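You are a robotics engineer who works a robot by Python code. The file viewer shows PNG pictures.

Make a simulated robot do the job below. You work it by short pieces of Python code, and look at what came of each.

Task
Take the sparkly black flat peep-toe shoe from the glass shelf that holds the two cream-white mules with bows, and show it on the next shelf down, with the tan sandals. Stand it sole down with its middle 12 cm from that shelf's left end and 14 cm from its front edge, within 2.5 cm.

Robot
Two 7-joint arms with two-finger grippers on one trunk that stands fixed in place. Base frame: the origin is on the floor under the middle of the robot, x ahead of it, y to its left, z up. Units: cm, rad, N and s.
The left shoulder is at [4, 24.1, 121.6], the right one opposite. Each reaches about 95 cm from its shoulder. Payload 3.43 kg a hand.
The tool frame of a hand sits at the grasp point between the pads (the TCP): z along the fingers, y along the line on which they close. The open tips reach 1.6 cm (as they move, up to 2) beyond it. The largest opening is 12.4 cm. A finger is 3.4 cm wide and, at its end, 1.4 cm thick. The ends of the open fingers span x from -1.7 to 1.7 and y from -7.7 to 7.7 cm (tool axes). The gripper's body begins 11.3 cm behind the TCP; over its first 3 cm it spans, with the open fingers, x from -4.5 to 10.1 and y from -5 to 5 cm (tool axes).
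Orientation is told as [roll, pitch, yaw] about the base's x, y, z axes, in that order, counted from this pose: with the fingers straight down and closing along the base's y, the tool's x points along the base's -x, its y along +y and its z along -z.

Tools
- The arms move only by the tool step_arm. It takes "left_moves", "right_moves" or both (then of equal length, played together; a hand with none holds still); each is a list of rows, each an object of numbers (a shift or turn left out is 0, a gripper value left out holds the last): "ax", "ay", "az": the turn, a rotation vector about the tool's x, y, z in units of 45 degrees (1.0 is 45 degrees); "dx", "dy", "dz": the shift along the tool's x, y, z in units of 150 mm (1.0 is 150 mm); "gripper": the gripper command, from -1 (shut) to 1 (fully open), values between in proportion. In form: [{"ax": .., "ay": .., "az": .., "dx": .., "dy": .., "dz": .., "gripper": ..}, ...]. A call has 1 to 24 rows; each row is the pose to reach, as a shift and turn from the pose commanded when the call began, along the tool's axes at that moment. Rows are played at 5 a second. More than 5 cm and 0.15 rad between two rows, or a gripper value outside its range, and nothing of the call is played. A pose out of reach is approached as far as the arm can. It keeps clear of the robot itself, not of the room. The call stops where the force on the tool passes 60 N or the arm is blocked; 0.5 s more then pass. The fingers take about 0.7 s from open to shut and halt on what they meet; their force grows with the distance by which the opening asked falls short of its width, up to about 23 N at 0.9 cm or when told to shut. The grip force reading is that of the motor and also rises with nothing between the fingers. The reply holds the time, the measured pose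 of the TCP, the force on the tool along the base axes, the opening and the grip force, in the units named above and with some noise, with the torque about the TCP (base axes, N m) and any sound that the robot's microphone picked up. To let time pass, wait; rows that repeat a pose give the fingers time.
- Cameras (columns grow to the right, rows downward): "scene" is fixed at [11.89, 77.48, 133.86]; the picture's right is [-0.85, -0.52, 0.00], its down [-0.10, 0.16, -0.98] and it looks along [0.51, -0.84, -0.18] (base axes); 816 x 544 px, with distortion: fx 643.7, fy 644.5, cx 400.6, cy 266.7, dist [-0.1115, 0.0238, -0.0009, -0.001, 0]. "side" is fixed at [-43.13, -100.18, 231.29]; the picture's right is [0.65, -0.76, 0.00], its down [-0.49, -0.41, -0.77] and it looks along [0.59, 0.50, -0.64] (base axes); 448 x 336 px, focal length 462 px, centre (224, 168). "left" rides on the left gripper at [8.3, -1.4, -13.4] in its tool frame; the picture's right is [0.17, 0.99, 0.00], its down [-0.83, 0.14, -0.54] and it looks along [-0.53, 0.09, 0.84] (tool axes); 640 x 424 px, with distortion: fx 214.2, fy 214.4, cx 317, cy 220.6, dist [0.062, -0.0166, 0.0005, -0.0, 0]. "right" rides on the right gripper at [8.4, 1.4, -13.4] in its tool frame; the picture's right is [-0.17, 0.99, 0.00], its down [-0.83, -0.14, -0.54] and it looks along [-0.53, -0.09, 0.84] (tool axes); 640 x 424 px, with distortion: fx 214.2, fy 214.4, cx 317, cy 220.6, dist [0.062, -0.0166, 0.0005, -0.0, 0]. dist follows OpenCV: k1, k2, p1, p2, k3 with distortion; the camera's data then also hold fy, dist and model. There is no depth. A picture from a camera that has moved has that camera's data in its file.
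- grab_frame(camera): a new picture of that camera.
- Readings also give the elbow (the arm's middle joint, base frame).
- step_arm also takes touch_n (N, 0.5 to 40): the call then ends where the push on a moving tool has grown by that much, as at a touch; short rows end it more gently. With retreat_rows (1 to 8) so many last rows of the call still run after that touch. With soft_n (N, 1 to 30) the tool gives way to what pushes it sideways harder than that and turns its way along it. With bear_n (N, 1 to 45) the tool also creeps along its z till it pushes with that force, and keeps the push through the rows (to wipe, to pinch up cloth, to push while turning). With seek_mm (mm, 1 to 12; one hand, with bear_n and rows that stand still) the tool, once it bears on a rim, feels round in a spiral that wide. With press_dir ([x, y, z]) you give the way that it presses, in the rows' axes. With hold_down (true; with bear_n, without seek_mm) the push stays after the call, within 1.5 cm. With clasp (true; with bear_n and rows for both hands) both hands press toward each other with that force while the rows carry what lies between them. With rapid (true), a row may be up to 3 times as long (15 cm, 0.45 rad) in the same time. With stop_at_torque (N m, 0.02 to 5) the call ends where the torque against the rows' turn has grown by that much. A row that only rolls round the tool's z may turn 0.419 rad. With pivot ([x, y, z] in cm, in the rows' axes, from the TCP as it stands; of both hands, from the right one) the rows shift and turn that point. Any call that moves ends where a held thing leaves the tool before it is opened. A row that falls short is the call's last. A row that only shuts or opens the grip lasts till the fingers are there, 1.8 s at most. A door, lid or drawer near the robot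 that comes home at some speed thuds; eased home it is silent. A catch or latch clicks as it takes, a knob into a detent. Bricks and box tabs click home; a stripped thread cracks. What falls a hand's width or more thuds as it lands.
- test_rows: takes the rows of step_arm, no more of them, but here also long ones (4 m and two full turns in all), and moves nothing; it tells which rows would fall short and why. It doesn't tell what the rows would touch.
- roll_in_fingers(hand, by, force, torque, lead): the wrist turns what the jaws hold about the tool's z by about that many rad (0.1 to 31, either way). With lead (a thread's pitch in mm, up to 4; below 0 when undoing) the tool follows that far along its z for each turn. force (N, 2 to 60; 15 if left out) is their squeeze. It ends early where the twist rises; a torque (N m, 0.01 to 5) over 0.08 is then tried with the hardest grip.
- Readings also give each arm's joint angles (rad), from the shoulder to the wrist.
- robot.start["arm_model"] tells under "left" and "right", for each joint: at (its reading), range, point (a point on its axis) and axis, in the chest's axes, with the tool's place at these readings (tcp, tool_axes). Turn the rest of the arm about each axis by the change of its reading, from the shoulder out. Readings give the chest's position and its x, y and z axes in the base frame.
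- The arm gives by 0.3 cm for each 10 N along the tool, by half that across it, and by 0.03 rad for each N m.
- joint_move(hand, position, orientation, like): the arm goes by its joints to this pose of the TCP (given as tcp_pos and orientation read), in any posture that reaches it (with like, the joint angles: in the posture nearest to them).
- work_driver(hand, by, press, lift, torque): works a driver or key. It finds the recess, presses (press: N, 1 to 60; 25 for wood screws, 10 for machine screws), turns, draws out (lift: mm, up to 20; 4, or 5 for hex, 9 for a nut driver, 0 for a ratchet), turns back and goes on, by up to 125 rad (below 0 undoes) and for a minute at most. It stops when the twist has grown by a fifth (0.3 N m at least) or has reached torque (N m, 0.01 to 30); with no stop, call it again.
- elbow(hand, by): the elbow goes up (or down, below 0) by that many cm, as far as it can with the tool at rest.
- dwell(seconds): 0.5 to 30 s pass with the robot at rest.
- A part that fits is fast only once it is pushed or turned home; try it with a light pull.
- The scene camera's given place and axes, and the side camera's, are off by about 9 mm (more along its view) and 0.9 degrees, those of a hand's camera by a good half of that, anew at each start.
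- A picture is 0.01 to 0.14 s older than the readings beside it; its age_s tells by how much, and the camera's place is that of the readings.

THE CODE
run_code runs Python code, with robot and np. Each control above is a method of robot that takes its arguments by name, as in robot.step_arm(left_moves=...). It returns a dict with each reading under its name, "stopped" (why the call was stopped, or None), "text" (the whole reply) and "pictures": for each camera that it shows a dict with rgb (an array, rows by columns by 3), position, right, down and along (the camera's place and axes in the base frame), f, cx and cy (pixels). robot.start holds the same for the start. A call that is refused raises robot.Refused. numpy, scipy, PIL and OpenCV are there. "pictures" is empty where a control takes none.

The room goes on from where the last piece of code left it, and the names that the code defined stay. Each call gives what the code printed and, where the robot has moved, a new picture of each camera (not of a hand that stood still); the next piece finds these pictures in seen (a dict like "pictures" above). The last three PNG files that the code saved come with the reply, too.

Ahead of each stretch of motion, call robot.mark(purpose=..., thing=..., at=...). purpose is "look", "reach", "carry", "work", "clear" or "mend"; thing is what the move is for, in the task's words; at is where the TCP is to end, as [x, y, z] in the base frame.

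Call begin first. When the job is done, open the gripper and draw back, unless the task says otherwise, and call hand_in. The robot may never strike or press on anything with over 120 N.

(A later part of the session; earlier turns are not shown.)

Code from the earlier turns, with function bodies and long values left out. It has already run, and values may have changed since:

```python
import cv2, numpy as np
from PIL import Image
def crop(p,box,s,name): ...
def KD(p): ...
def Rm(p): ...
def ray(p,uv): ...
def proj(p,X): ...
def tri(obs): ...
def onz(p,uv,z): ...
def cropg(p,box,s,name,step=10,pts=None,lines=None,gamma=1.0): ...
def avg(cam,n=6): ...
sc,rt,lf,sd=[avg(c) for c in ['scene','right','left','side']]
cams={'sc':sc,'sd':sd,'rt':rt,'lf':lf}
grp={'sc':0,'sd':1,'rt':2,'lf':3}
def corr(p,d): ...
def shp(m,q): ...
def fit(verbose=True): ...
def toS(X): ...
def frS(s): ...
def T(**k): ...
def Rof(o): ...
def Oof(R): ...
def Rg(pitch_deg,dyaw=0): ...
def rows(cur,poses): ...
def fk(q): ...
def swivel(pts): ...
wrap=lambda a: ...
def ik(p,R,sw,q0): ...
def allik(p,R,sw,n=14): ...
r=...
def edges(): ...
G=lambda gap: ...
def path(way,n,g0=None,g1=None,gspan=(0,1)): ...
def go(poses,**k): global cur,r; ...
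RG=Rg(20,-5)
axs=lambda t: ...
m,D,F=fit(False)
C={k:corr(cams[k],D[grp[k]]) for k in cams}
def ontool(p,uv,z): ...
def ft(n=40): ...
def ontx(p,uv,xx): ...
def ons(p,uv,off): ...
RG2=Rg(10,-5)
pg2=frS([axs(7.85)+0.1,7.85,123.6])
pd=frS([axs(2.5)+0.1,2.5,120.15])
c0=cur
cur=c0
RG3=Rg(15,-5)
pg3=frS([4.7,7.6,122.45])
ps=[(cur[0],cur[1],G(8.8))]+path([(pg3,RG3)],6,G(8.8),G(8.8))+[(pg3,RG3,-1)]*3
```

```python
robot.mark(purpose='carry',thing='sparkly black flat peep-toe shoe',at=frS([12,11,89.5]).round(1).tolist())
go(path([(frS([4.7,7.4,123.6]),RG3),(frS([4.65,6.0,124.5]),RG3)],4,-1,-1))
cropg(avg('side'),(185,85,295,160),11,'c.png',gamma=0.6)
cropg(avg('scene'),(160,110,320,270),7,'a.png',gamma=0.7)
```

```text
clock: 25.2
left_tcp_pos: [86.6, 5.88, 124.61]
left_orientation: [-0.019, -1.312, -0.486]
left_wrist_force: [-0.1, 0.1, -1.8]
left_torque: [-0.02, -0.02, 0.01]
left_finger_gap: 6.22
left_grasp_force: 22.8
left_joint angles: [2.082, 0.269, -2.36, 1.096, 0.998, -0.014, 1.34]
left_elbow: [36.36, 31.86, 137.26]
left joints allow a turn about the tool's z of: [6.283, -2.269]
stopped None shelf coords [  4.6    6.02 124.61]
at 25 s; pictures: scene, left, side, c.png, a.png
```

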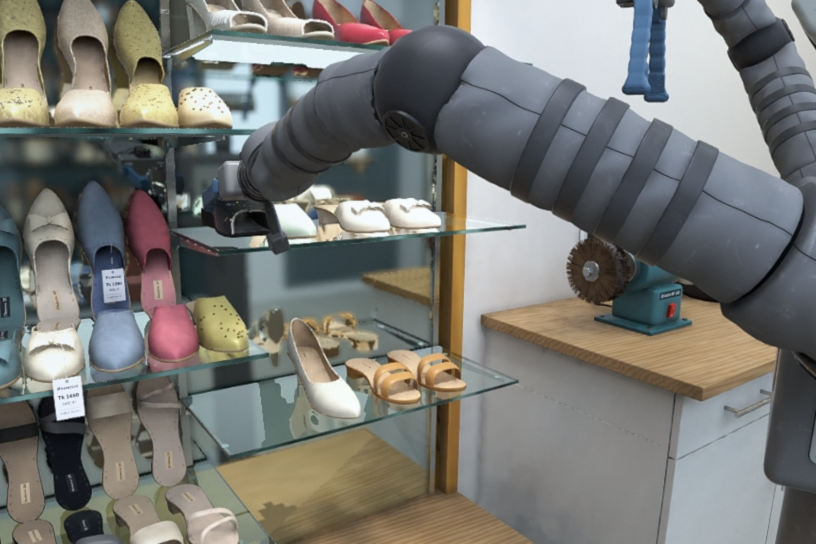

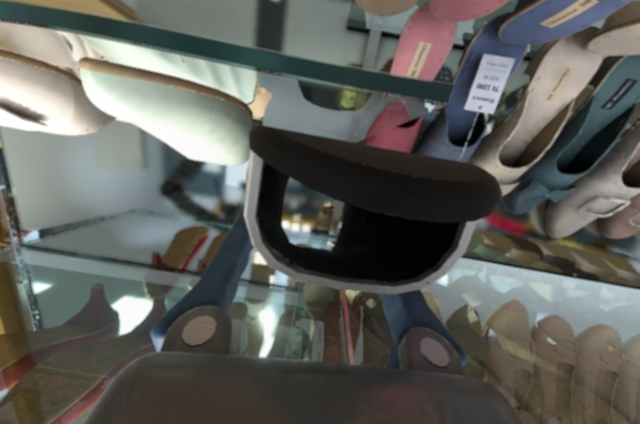

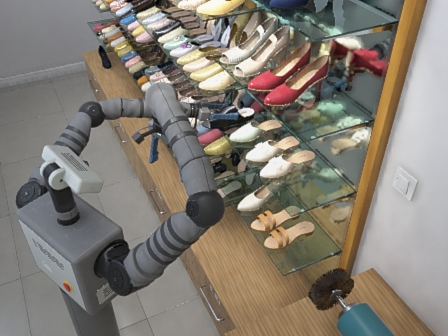

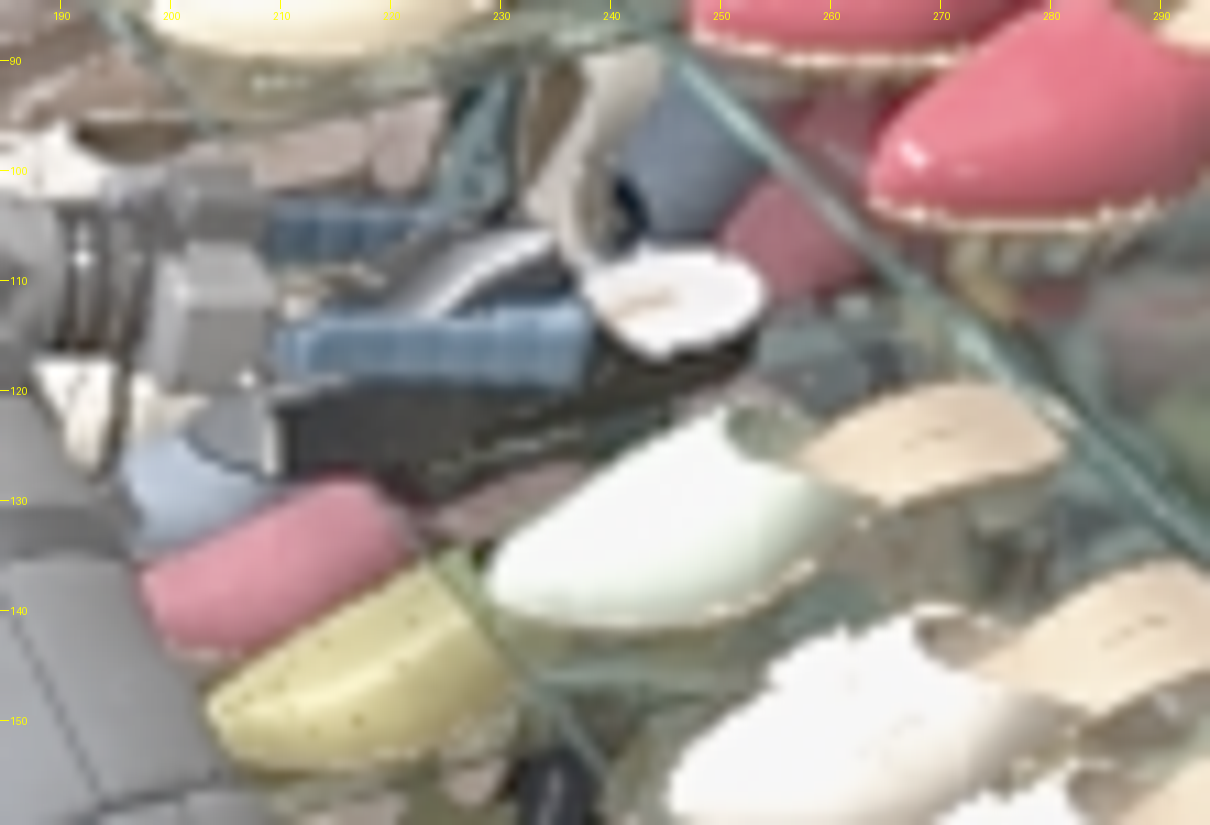

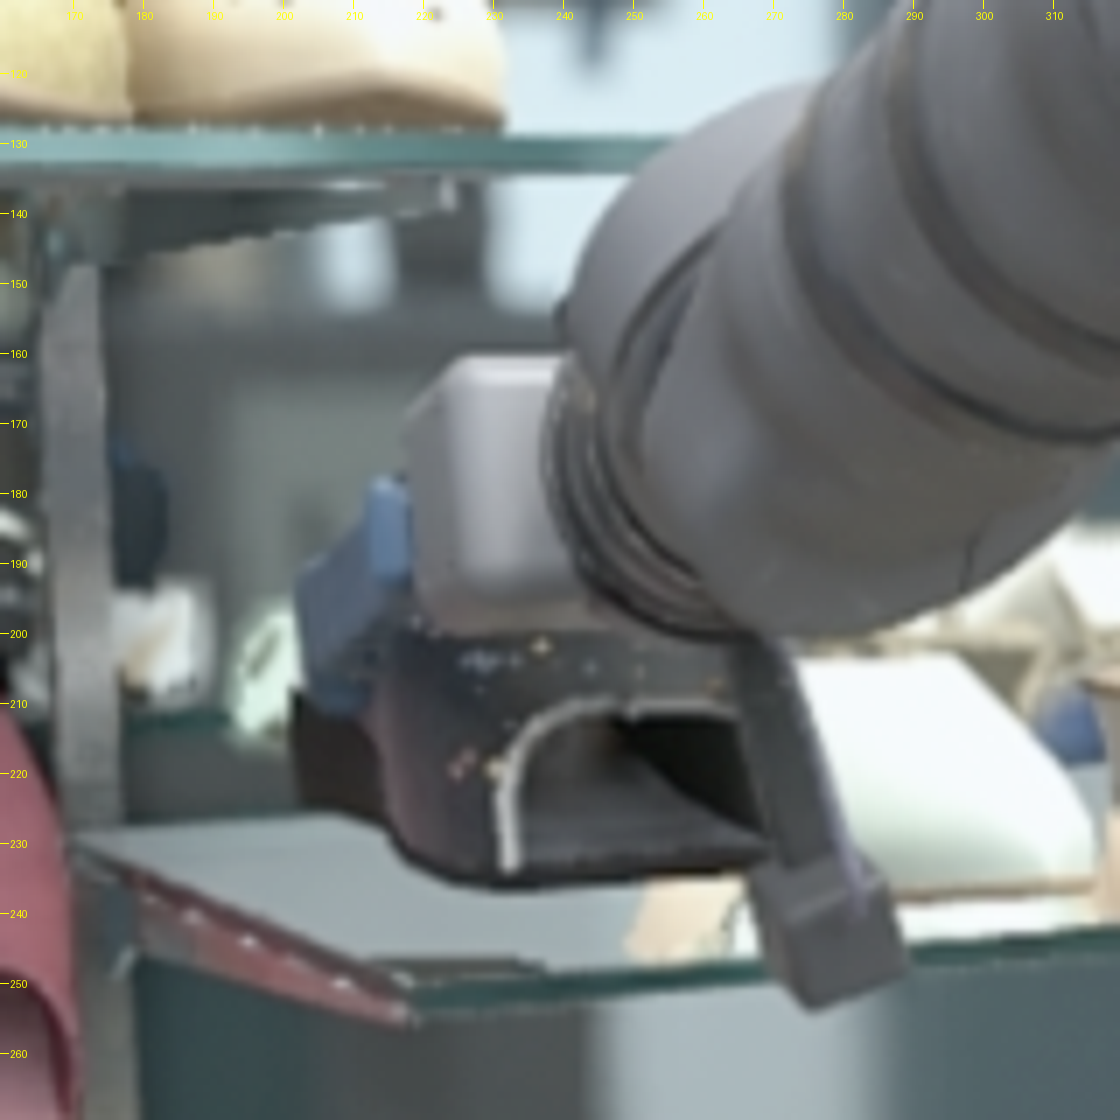

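```python
RP=Rg(15,0)
way=[(frS([4.6,-3,124.8]),RG3),(frS([6,-12,124.8]),Rg(15,-4)),(frS([9.5,-17.5,122.5]),Rg(15,-2)),(frS([12.3,-19,115]),RP),(frS([12.6,-19,102]),RP),(frS([12.4,-17.5,95.5]),RP),(frS([12.1,-13.5,92.8]),RP)]
ps=path(way,22,-1,-1)
tr=robot.test_rows(left_moves=rows(cur,ps+[(frS([12,10,91]),RP),(frS([12,10,89.2]),RP)]))['text'];print(tr)
if 'every row' in tr:
    robot.mark(purpose='carry',thing='sparkly black flat peep-toe shoe',at=frS([12,10,89.5]).round(1).tolist())
    go(ps)
    cams['l8']=avg('left');grp['l8']=3;C['l8']=corr(cams['l8'],D[3])
    cropg(C['l8'],(0,0,640,424),2,'a.png',40,pts=[shp(m,(u,0,0)) for u in (0,.1,.2,.3,.4,.5)],gamma=0.7)
    cropg(avg('right'),(280,150,460,300),7,'b.png',gamma=0.8)
```

```text
every row is in reach
clock: 30.0
left_tcp_pos: [65.69, 7.01, 92.79]
left_orientation: [-0.006, -1.313, -0.415]
left_wrist_force: [-0.4, -0.2, -1.2]
left_torque: [-0.02, 0.02, 0.03]
left_finger_gap: 6.22
left_grasp_force: 22.9
left_joint angles: [1.398, 0.658, -2.011, 1.871, -0.11, -1.005, 2.239]
left_elbow: [34.05, 44.15, 115.06]
left joints allow a turn about the tool's z of: [5.76, -3.142]
stopped None shelf coords [ 12.06 -13.55  92.79]
at 30 s; pictures: scene, left, side, a.png, b.png
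```

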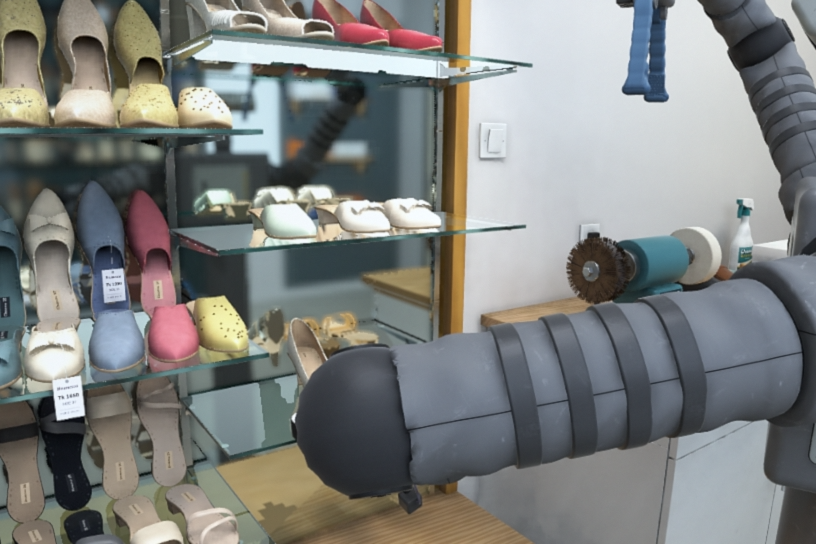

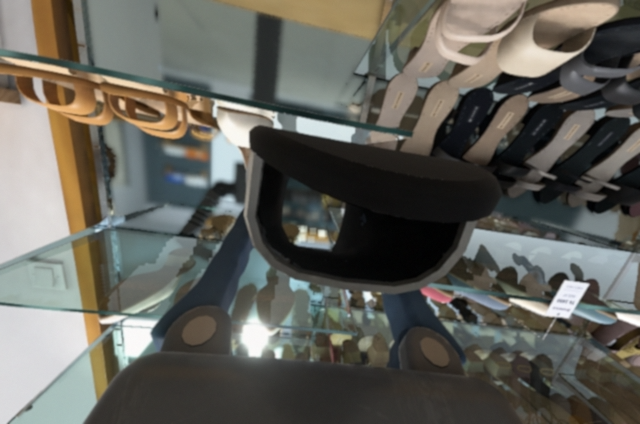

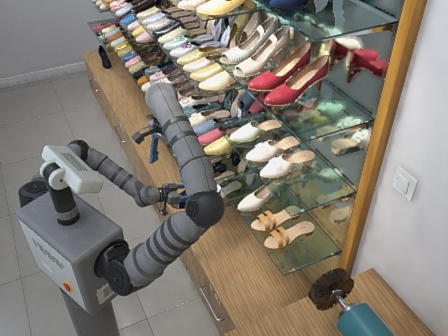

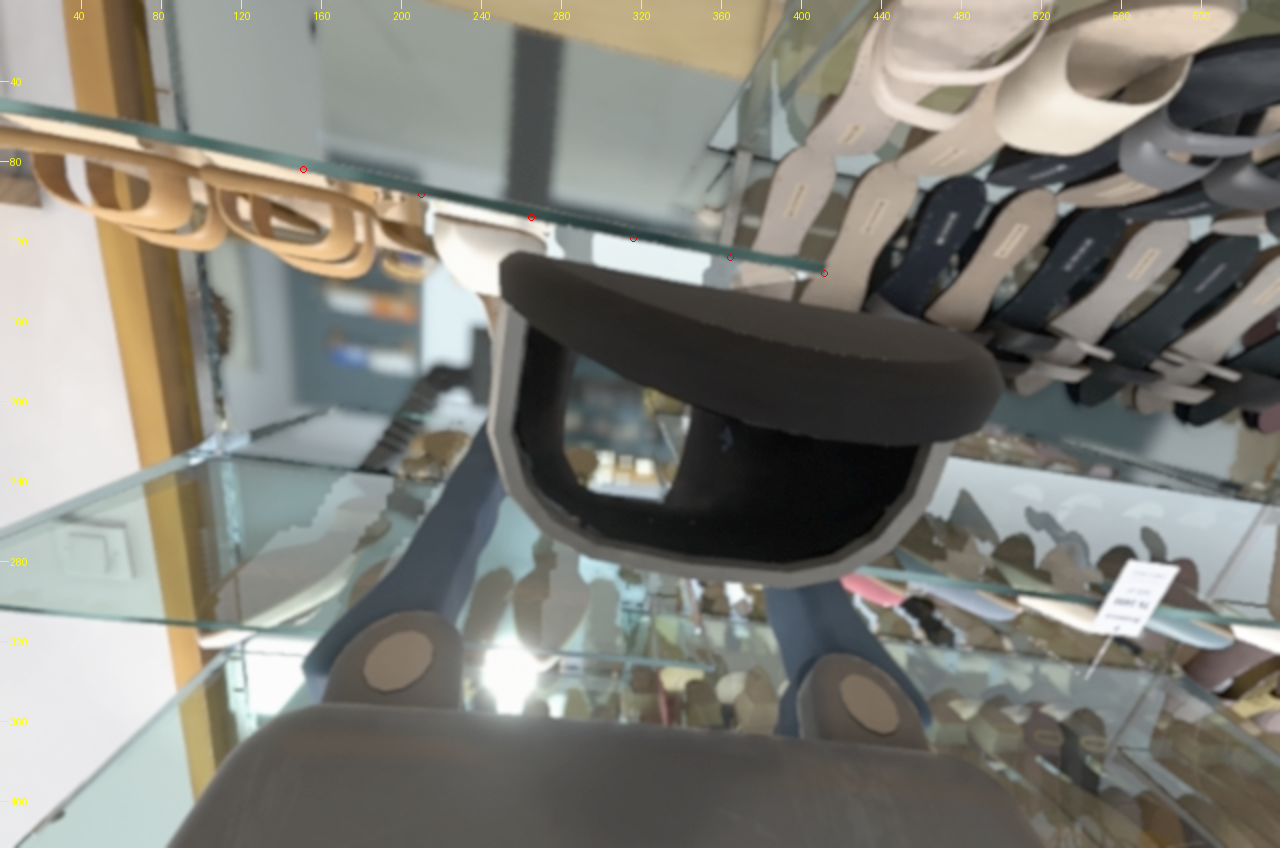

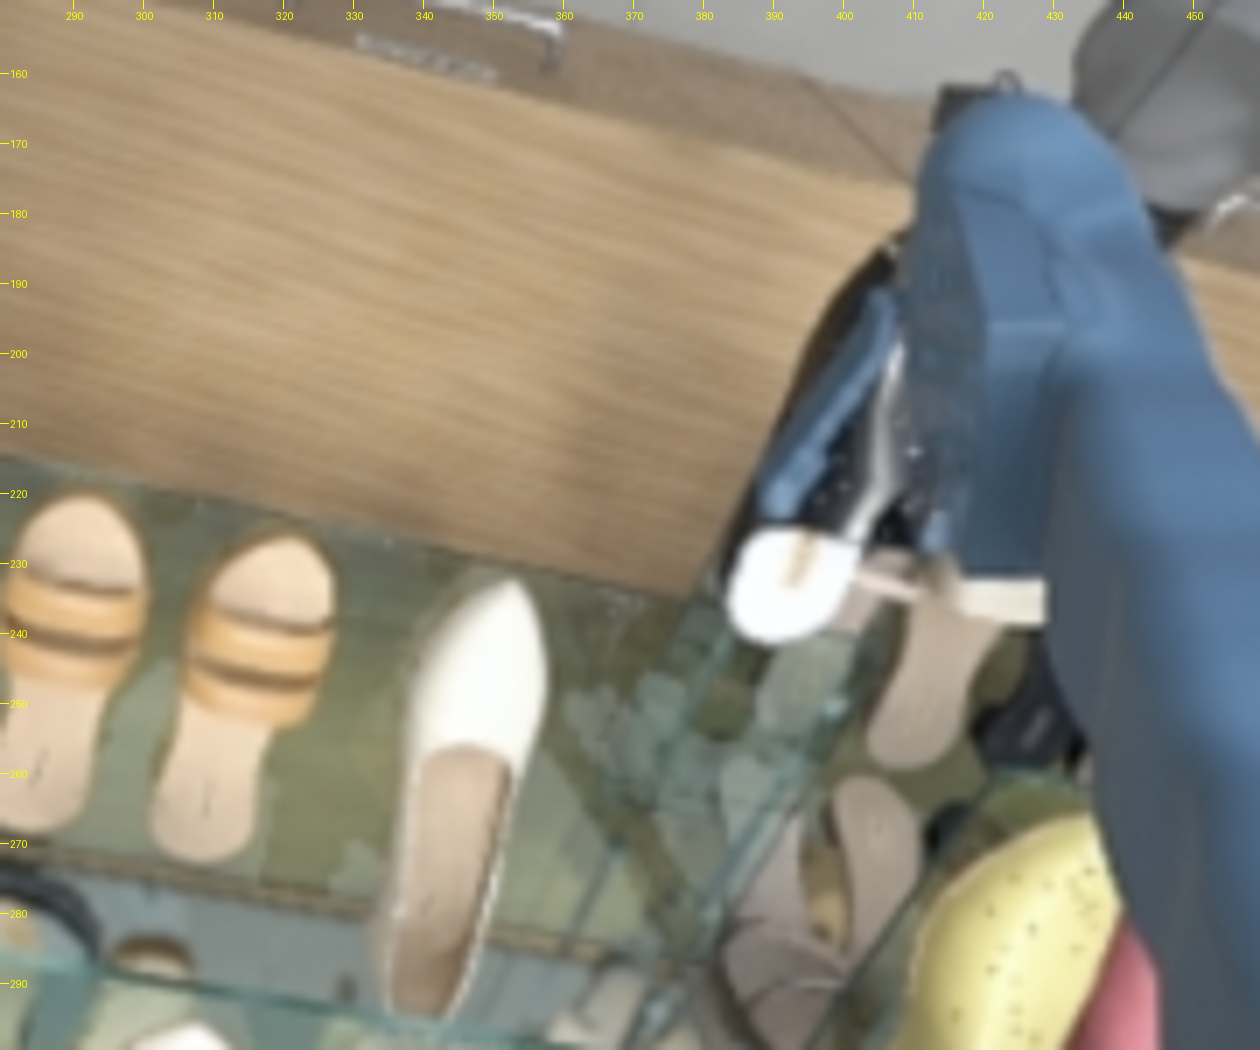

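```python
robot.mark(purpose='carry',thing='sparkly black flat peep-toe shoe',at=frS([12,10,89.4]).round(1).tolist())
go(path([(frS([12,-2,92.0]),RP),(frS([12,7,91.3]),RP),(frS([12,10,90.3]),RP)],11,-1,-1))
if not r['stopped']:
    go([(frS([12,10,z]),RP,-1) for z in (90.0,89.75,89.5,89.35,89.2)],touch_n=3)
cams['l9']=avg('left');grp['l9']=3;C['l9']=corr(cams['l9'],D[3])
cropg(C['l9'],(0,0,640,424),2,'a.png',40,pts=[shp(m,(u,0,0)) for u in (0,.1,.2,.3)],gamma=0.7)
cropg(avg('right'),(320,200,440,310),9,'b.png',gamma=0.8)
```

```text
clock: 32.7
left_tcp_pos: [87.15, -2.43, 90.37]
left_orientation: [-0.009, -1.311, -0.414]
left_wrist_force: [0.6, -0.4, -1.5]
left_torque: [0.0, -0.01, 0.01]
left_finger_gap: 6.22
left_grasp_force: 22.7
left_joint angles: [1.271, 0.024, -1.864, 0.604, -0.552, -0.271, 2.395]
left_elbow: [38.76, 21.94, 109.9]
left joints allow a turn about the tool's z of: [6.109, -3.84]
stopped None shelf coords [11.97  9.9  90.37]
clock: 34.3
left_tcp_pos: [87.12, -2.56, 89.59]
left_orientation: [-0.012, -1.31, -0.41]
left_wrist_force: [0.7, 0.3, -0.1]
left_torque: [-0.05, 0.03, 0.03]
left_finger_gap: 6.22
left_grasp_force: 22.5
left_joint angles: [1.244, 0.016, -1.822, 0.574, -0.627, -0.257, 2.417]
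left_elbow: [38.45, 21.78, 109.16]
left joints allow a turn about the tool's z of: [6.109, -3.84]
stopped in row 5 (left hand): the force on the tool changed by as much as was asked; the commanded pose now lies on the row's line, as far along as the tool got
stopped stopped in row 5 (left hand): the force on the tool changed by as much as was asked; the commanded pose now lies on the row's line, as far along as the tool got shelf coords [12.1   9.92 89.59]
at 34 s; pictures: scene, left, side, a.png, b.png
```

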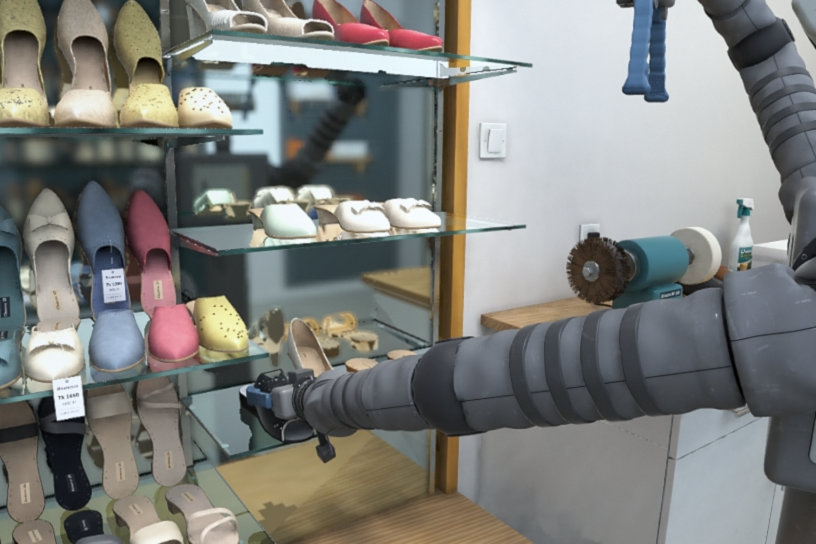

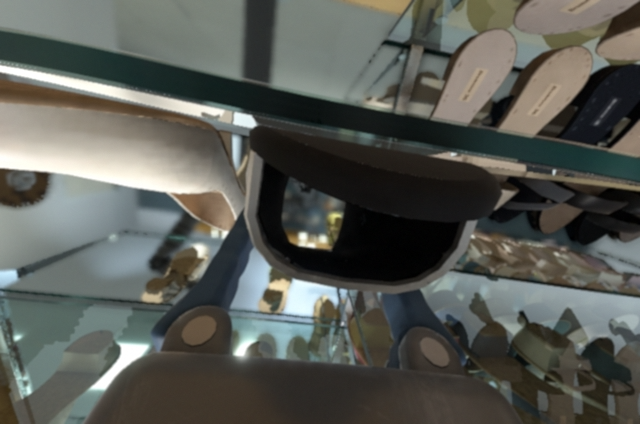

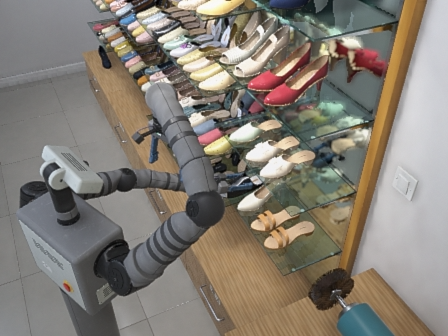

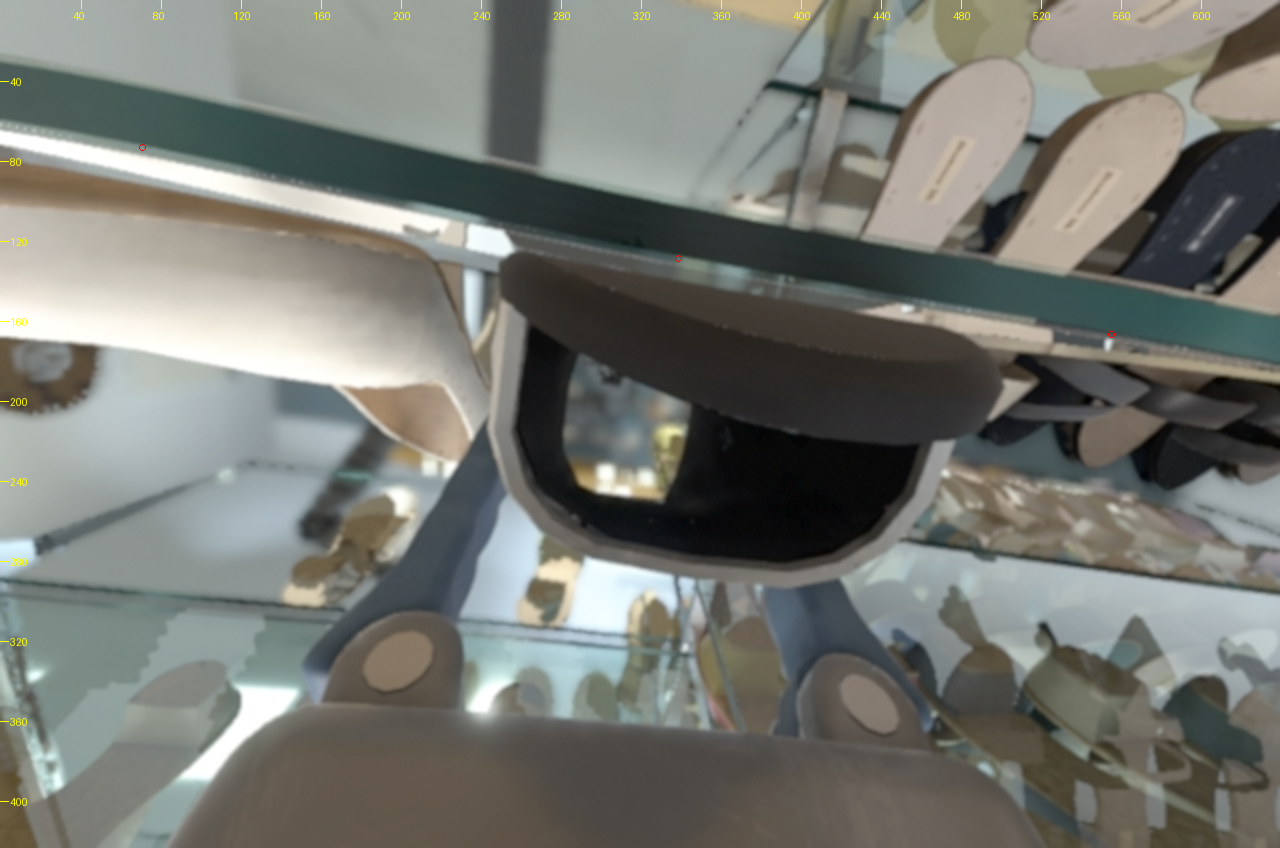

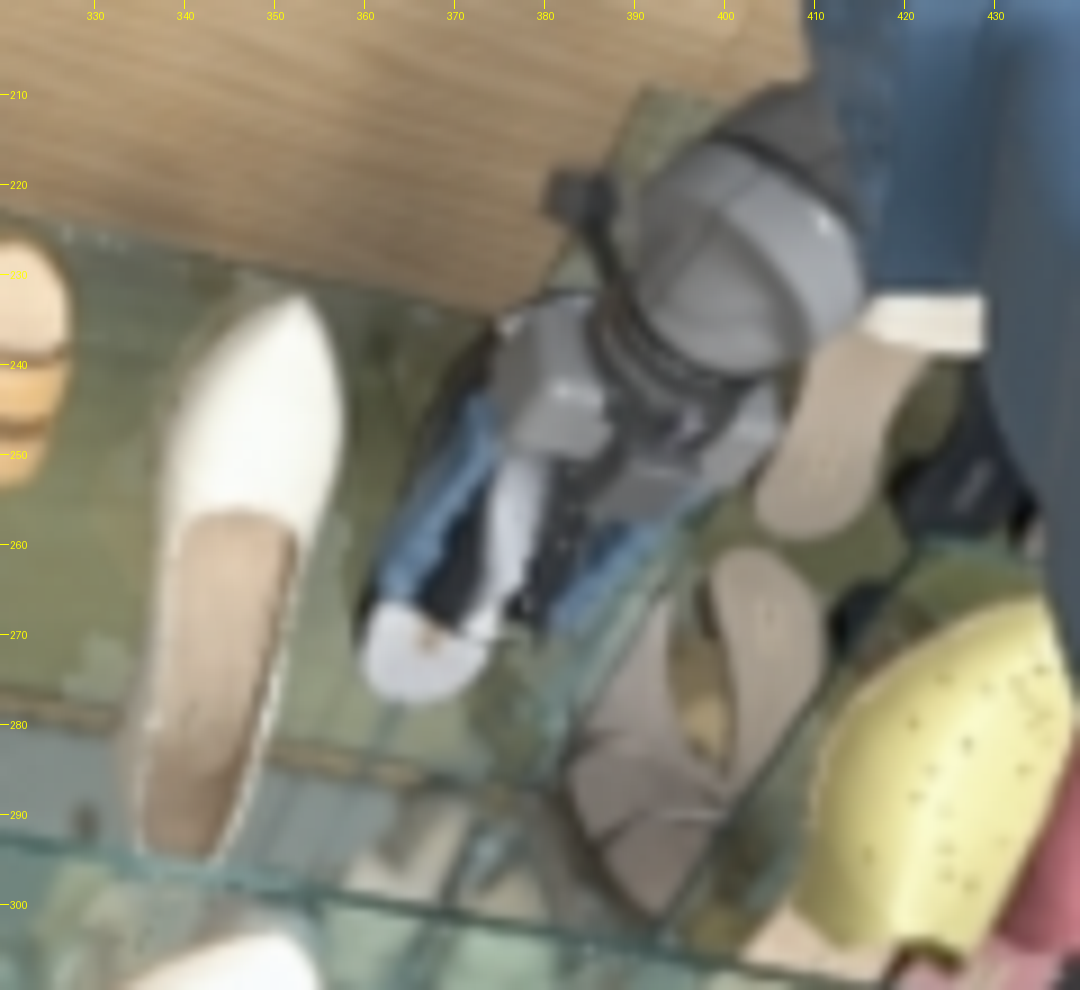

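```python
print('heel',[toS(onz(C['rt'],uv,m[5]+3)) for uv in [(359.7,272),(362,276.5),(365,277.7),(369,277.3),(373,272)]],'toe',[toS(onz(C['rt'],uv,m[5]+1.2)) for uv in [(375.3,236),(383,232)]])
RP2=Rg(20,0)
p4=frS([12.1,4.9,87.3])
robot.mark(purpose='reach',thing='sparkly black flat peep-toe shoe',at=p4.round(1).tolist())
ps=[(cur[0],cur[1],G(9.4))]*2+path([(frS([12.1,7.2,88.9]),Rg(17,0)),(p4,RP2)],6,G(9.4),G(9.4))+[(p4,RP2,-1)]*2
go(ps)
cams['l10']=avg('left');grp['l10']=3;C['l10']=corr(cams['l10'],D[3])
cropg(C['l10'],(140,100,460,340),4,'a.png',20,gamma=0.7)
cropg(avg('right'),(320,200,440,310),9,'b.png',gamma=0.8)
```

```text
heel [array([14.59, 18.33, 87.02]), array([12.65, 20.69, 87.02]), array([11.11, 21.06, 87.02]), array([ 9.49, 20.39, 87.02]), array([ 9.01, 16.89, 87.02])] toe [array([14.57, -0.38, 85.22]), array([12.41, -2.95, 85.22])]
clock: 38.1
left_tcp_pos: [82.63, -0.44, 87.3]
left_orientation: [0.007, -1.22, -0.422]
left_wrist_force: [1.1, 0.2, 0.7]
left_mean force: [0.01, -0.22, -0.07]
left_torque: [0.05, -0.01, 0.02]
left_finger_gap: 7.41
left_grasp_force: 22.9
left_joint angles: [1.337, 0.171, -2.004, 0.949, -0.143, -0.456, 2.196]
left_elbow: [39.09, 27.47, 111.78]
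left joints allow a turn about the tool's z of: [5.76, -3.316]
stopped None shelf coords [11.98  4.96 87.3 ]
at 38 s; pictures: scene, left, side, a.png, b.png
```

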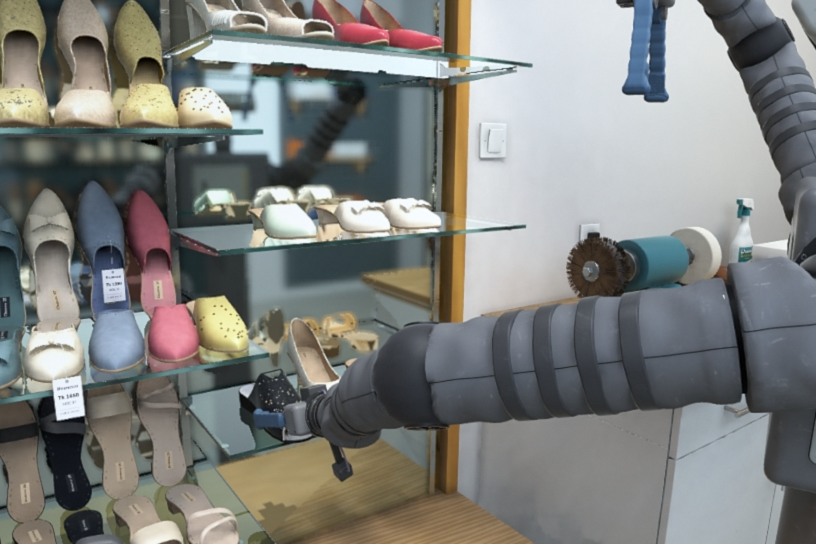

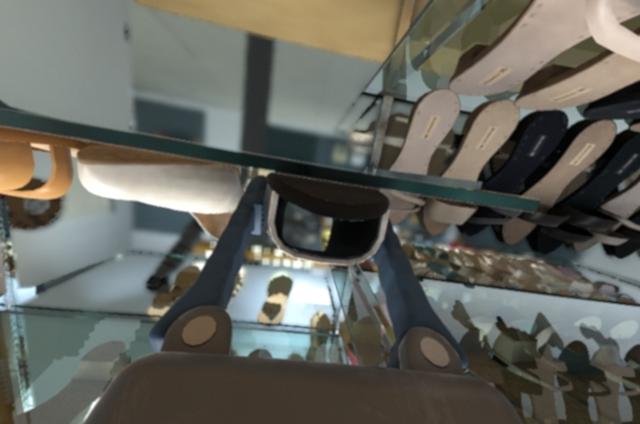

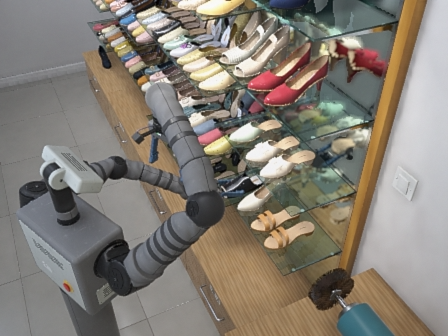

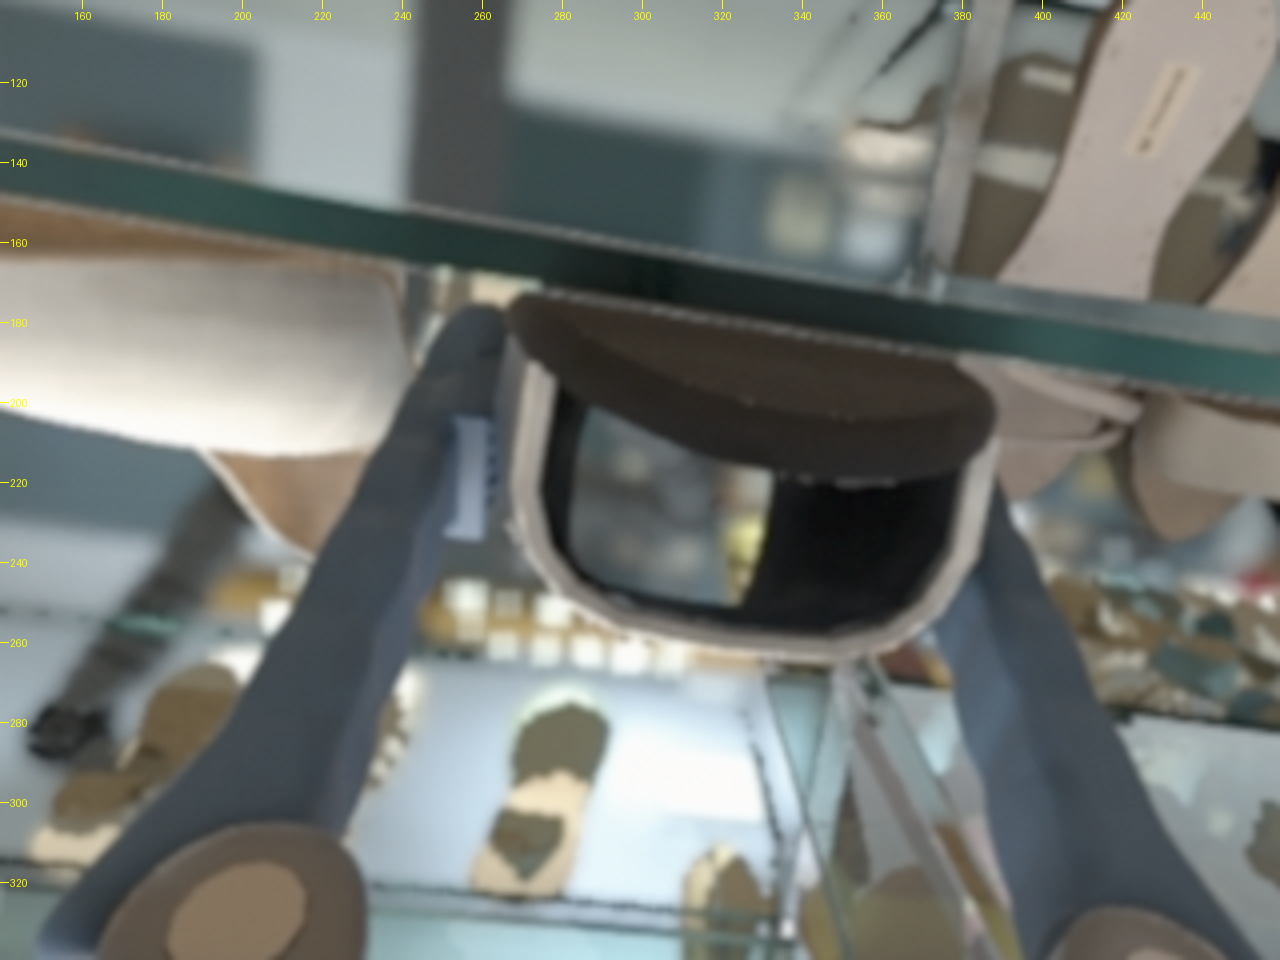

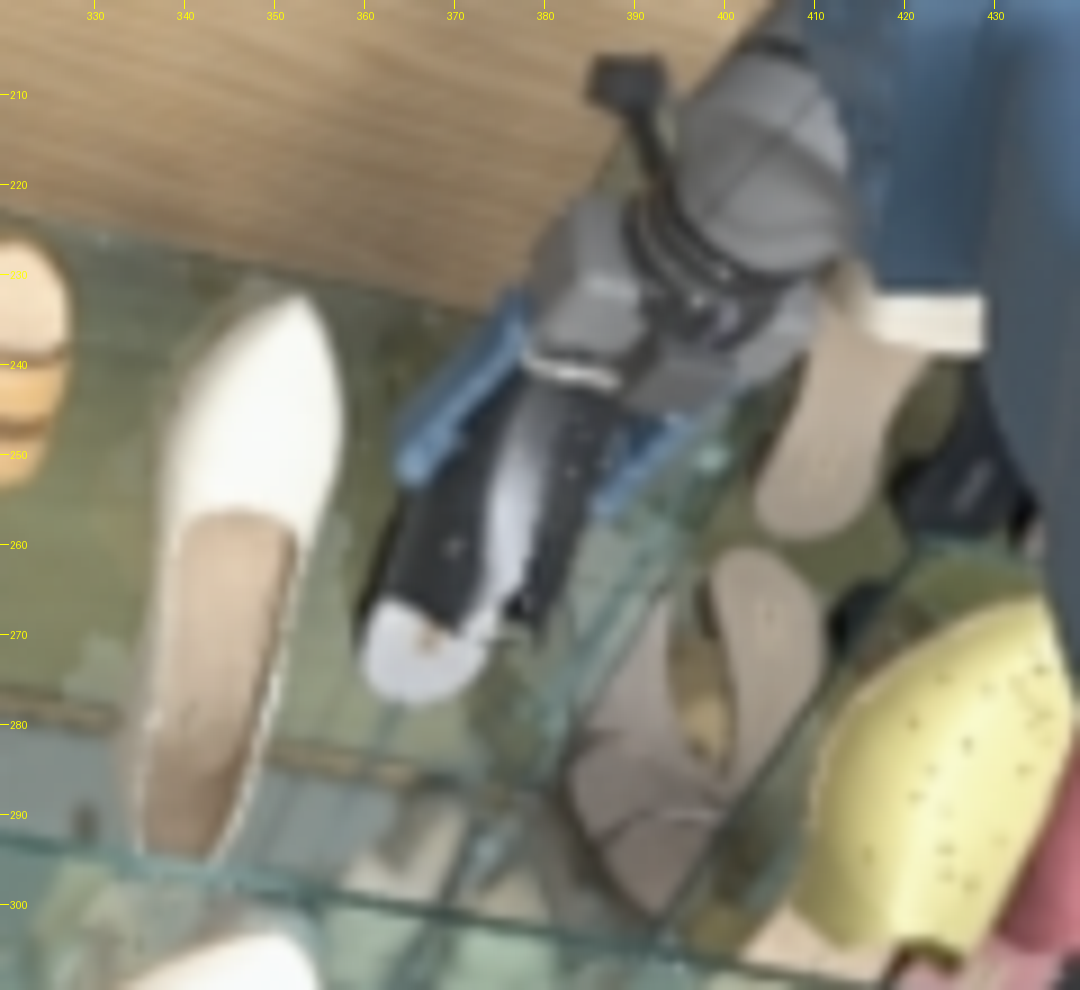

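```python
p5=frS([12.15,9.7,87.3])
robot.mark(purpose='carry',thing='sparkly black flat peep-toe shoe',at=p5.round(1).tolist())
go(path([(frS([12.1,5.8,87.6]),RP2),(frS([12.15,8.8,87.6]),RP2),(p5,RP2)],7,-1,-1))
cropg(avg('left'),(140,100,460,340),4,'a.png',20,gamma=0.7)
cropg(corr(avg('right'),D[2]),(320,200,440,310),9,'b.png',gamma=0.8,pts=[frS([12,26,m[5]+3]),frS([12,4.1,m[5]+4.25])])
```

```text
clock: 40.0
left_tcp_pos: [87.01, -2.32, 87.46]
left_orientation: [0.006, -1.223, -0.422]
left_wrist_force: [-1.3, 0.3, -0.5]
left_torque: [-0.01, -0.08, -0.06]
left_finger_gap: 7.41
left_grasp_force: 22.9
left_joint angles: [1.253, -0.021, -1.892, 0.51, -0.356, -0.18, 2.183]
left_elbow: [38.43, 20.63, 109.03]
left joints allow a turn about the tool's z of: [6.109, -3.84]
stopped None shelf coords [11.92  9.73 87.46]
at 40 s; pictures: scene, left, side, a.png, b.png
```

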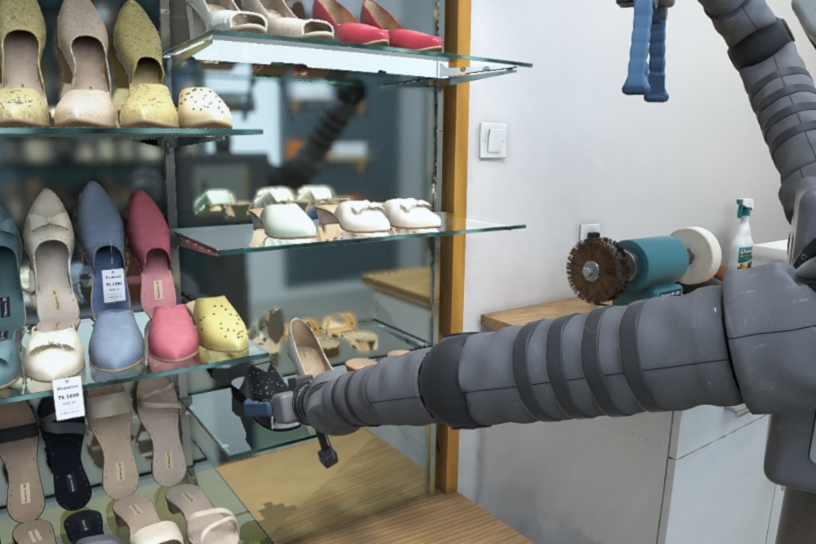

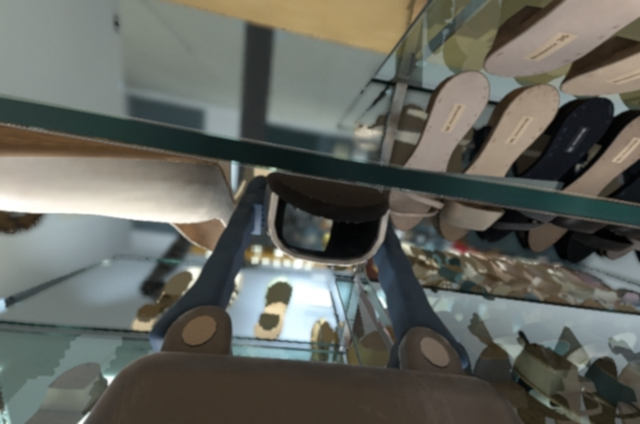

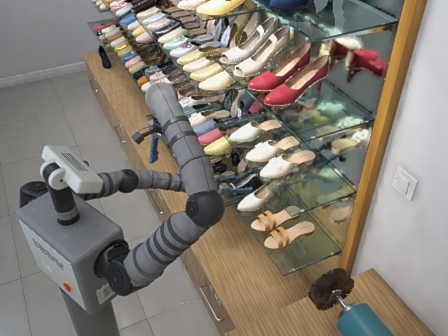

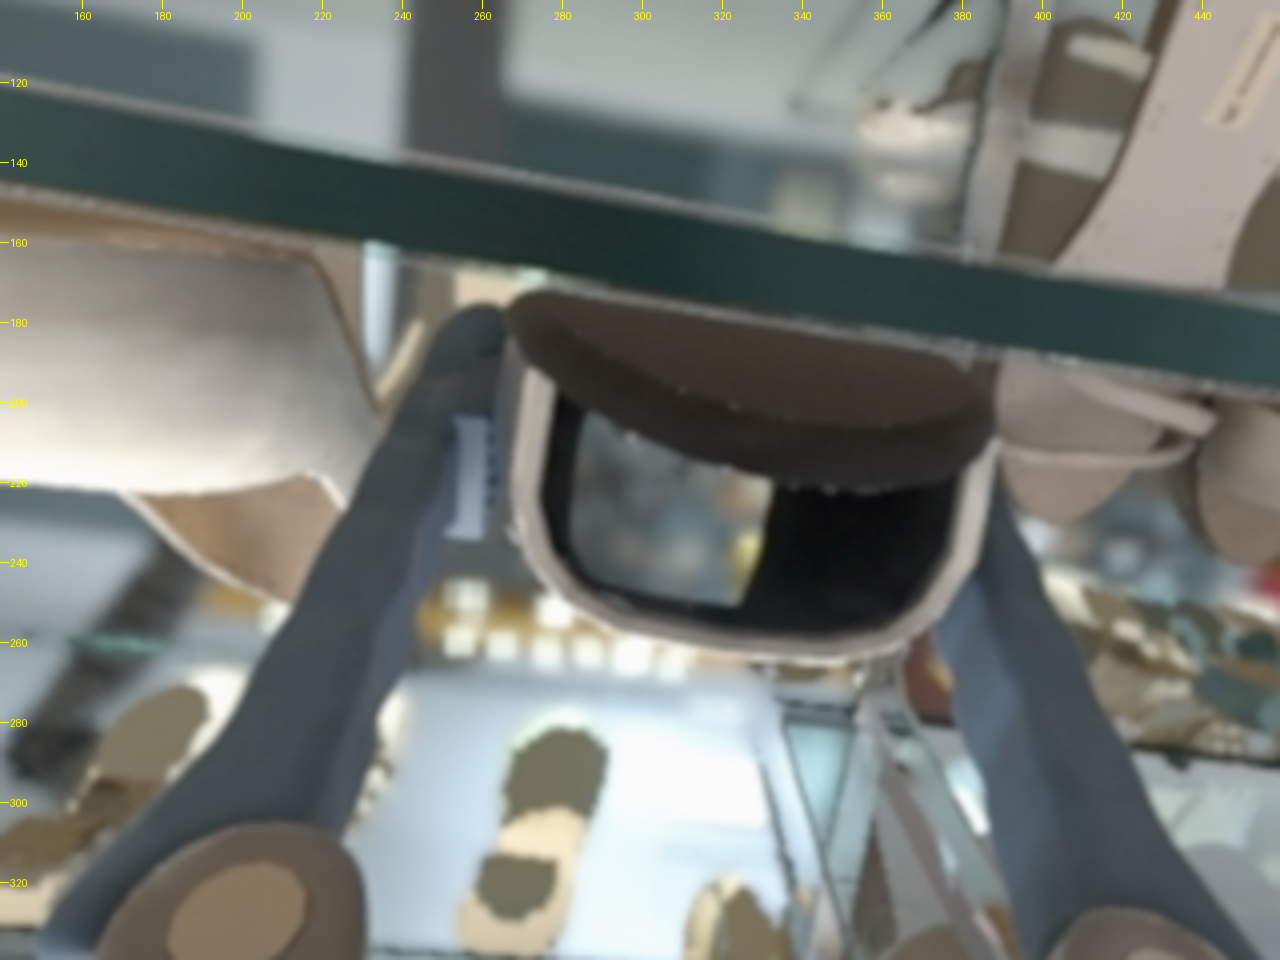

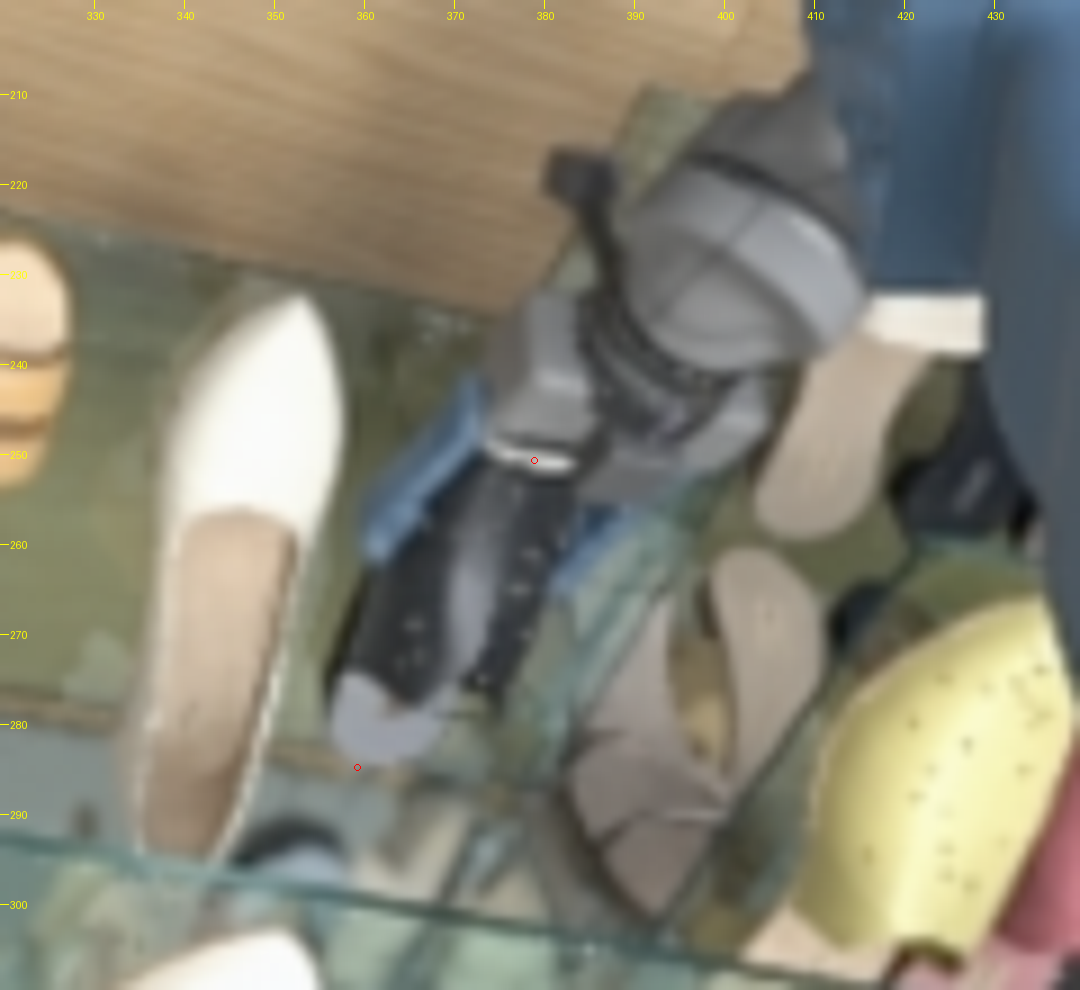

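```python
pe=frS([13,-22,110])
robot.mark(purpose='clear',thing='sparkly black flat peep-toe shoe',at=pe.round(1).tolist())
ps=[(cur[0],cur[1],G(9.5))]*2+path([(frS([12.05,0,89]),RP2),(frS([12.2,-11,92.5]),RP2),(frS([12.7,-19,100]),RP2),(pe,RP2)],15,G(9.5),1.0,(0.5,0.56))
go(ps)
s2,r2,d2=corr(avg('scene'),D[0]),corr(avg('right'),D[2]),corr(avg('side'),D[1])
cropg(r2,(320,200,440,310),9,'a.png',gamma=0.8,pts=[frS([12,14,m[5]+2])],lines=[(shp(m,(0,0,0)),shp(m,(.6,0,0))),(shp(m,(0,0,0)),shp(m,(0,1,0)))])
cropg(s2,(170,310,380,470),5.5,'b.png',gamma=0.8)
Image.fromarray(np.clip(np.abs(s2['rgb'].astype(int)-sc['rgb'])*3,0,255).astype(np.uint8)).save('c.png')
```

```text
clock: 44.5
left_tcp_pos: [57.64, 9.47, 110.0]
left_orientation: [0.009, -1.217, -0.422]
left_wrist_force: [-0.7, 0.4, 0.0]
left_torque: [-0.01, -0.03, 0.01]
left_finger_gap: 12.39
left_grasp_force: 0.1
left_joint angles: [1.904, 0.843, -2.054, 2.342, 0.529, -1.141, 2.032]
left_elbow: [29.19, 49.6, 128.62]
left joints allow a turn about the tool's z of: [5.585, -2.618]
stopped None shelf coords [ 13.08 -21.9  110.  ]
at 44 s; pictures: scene, left, side, a.png, b.png, c.png
```

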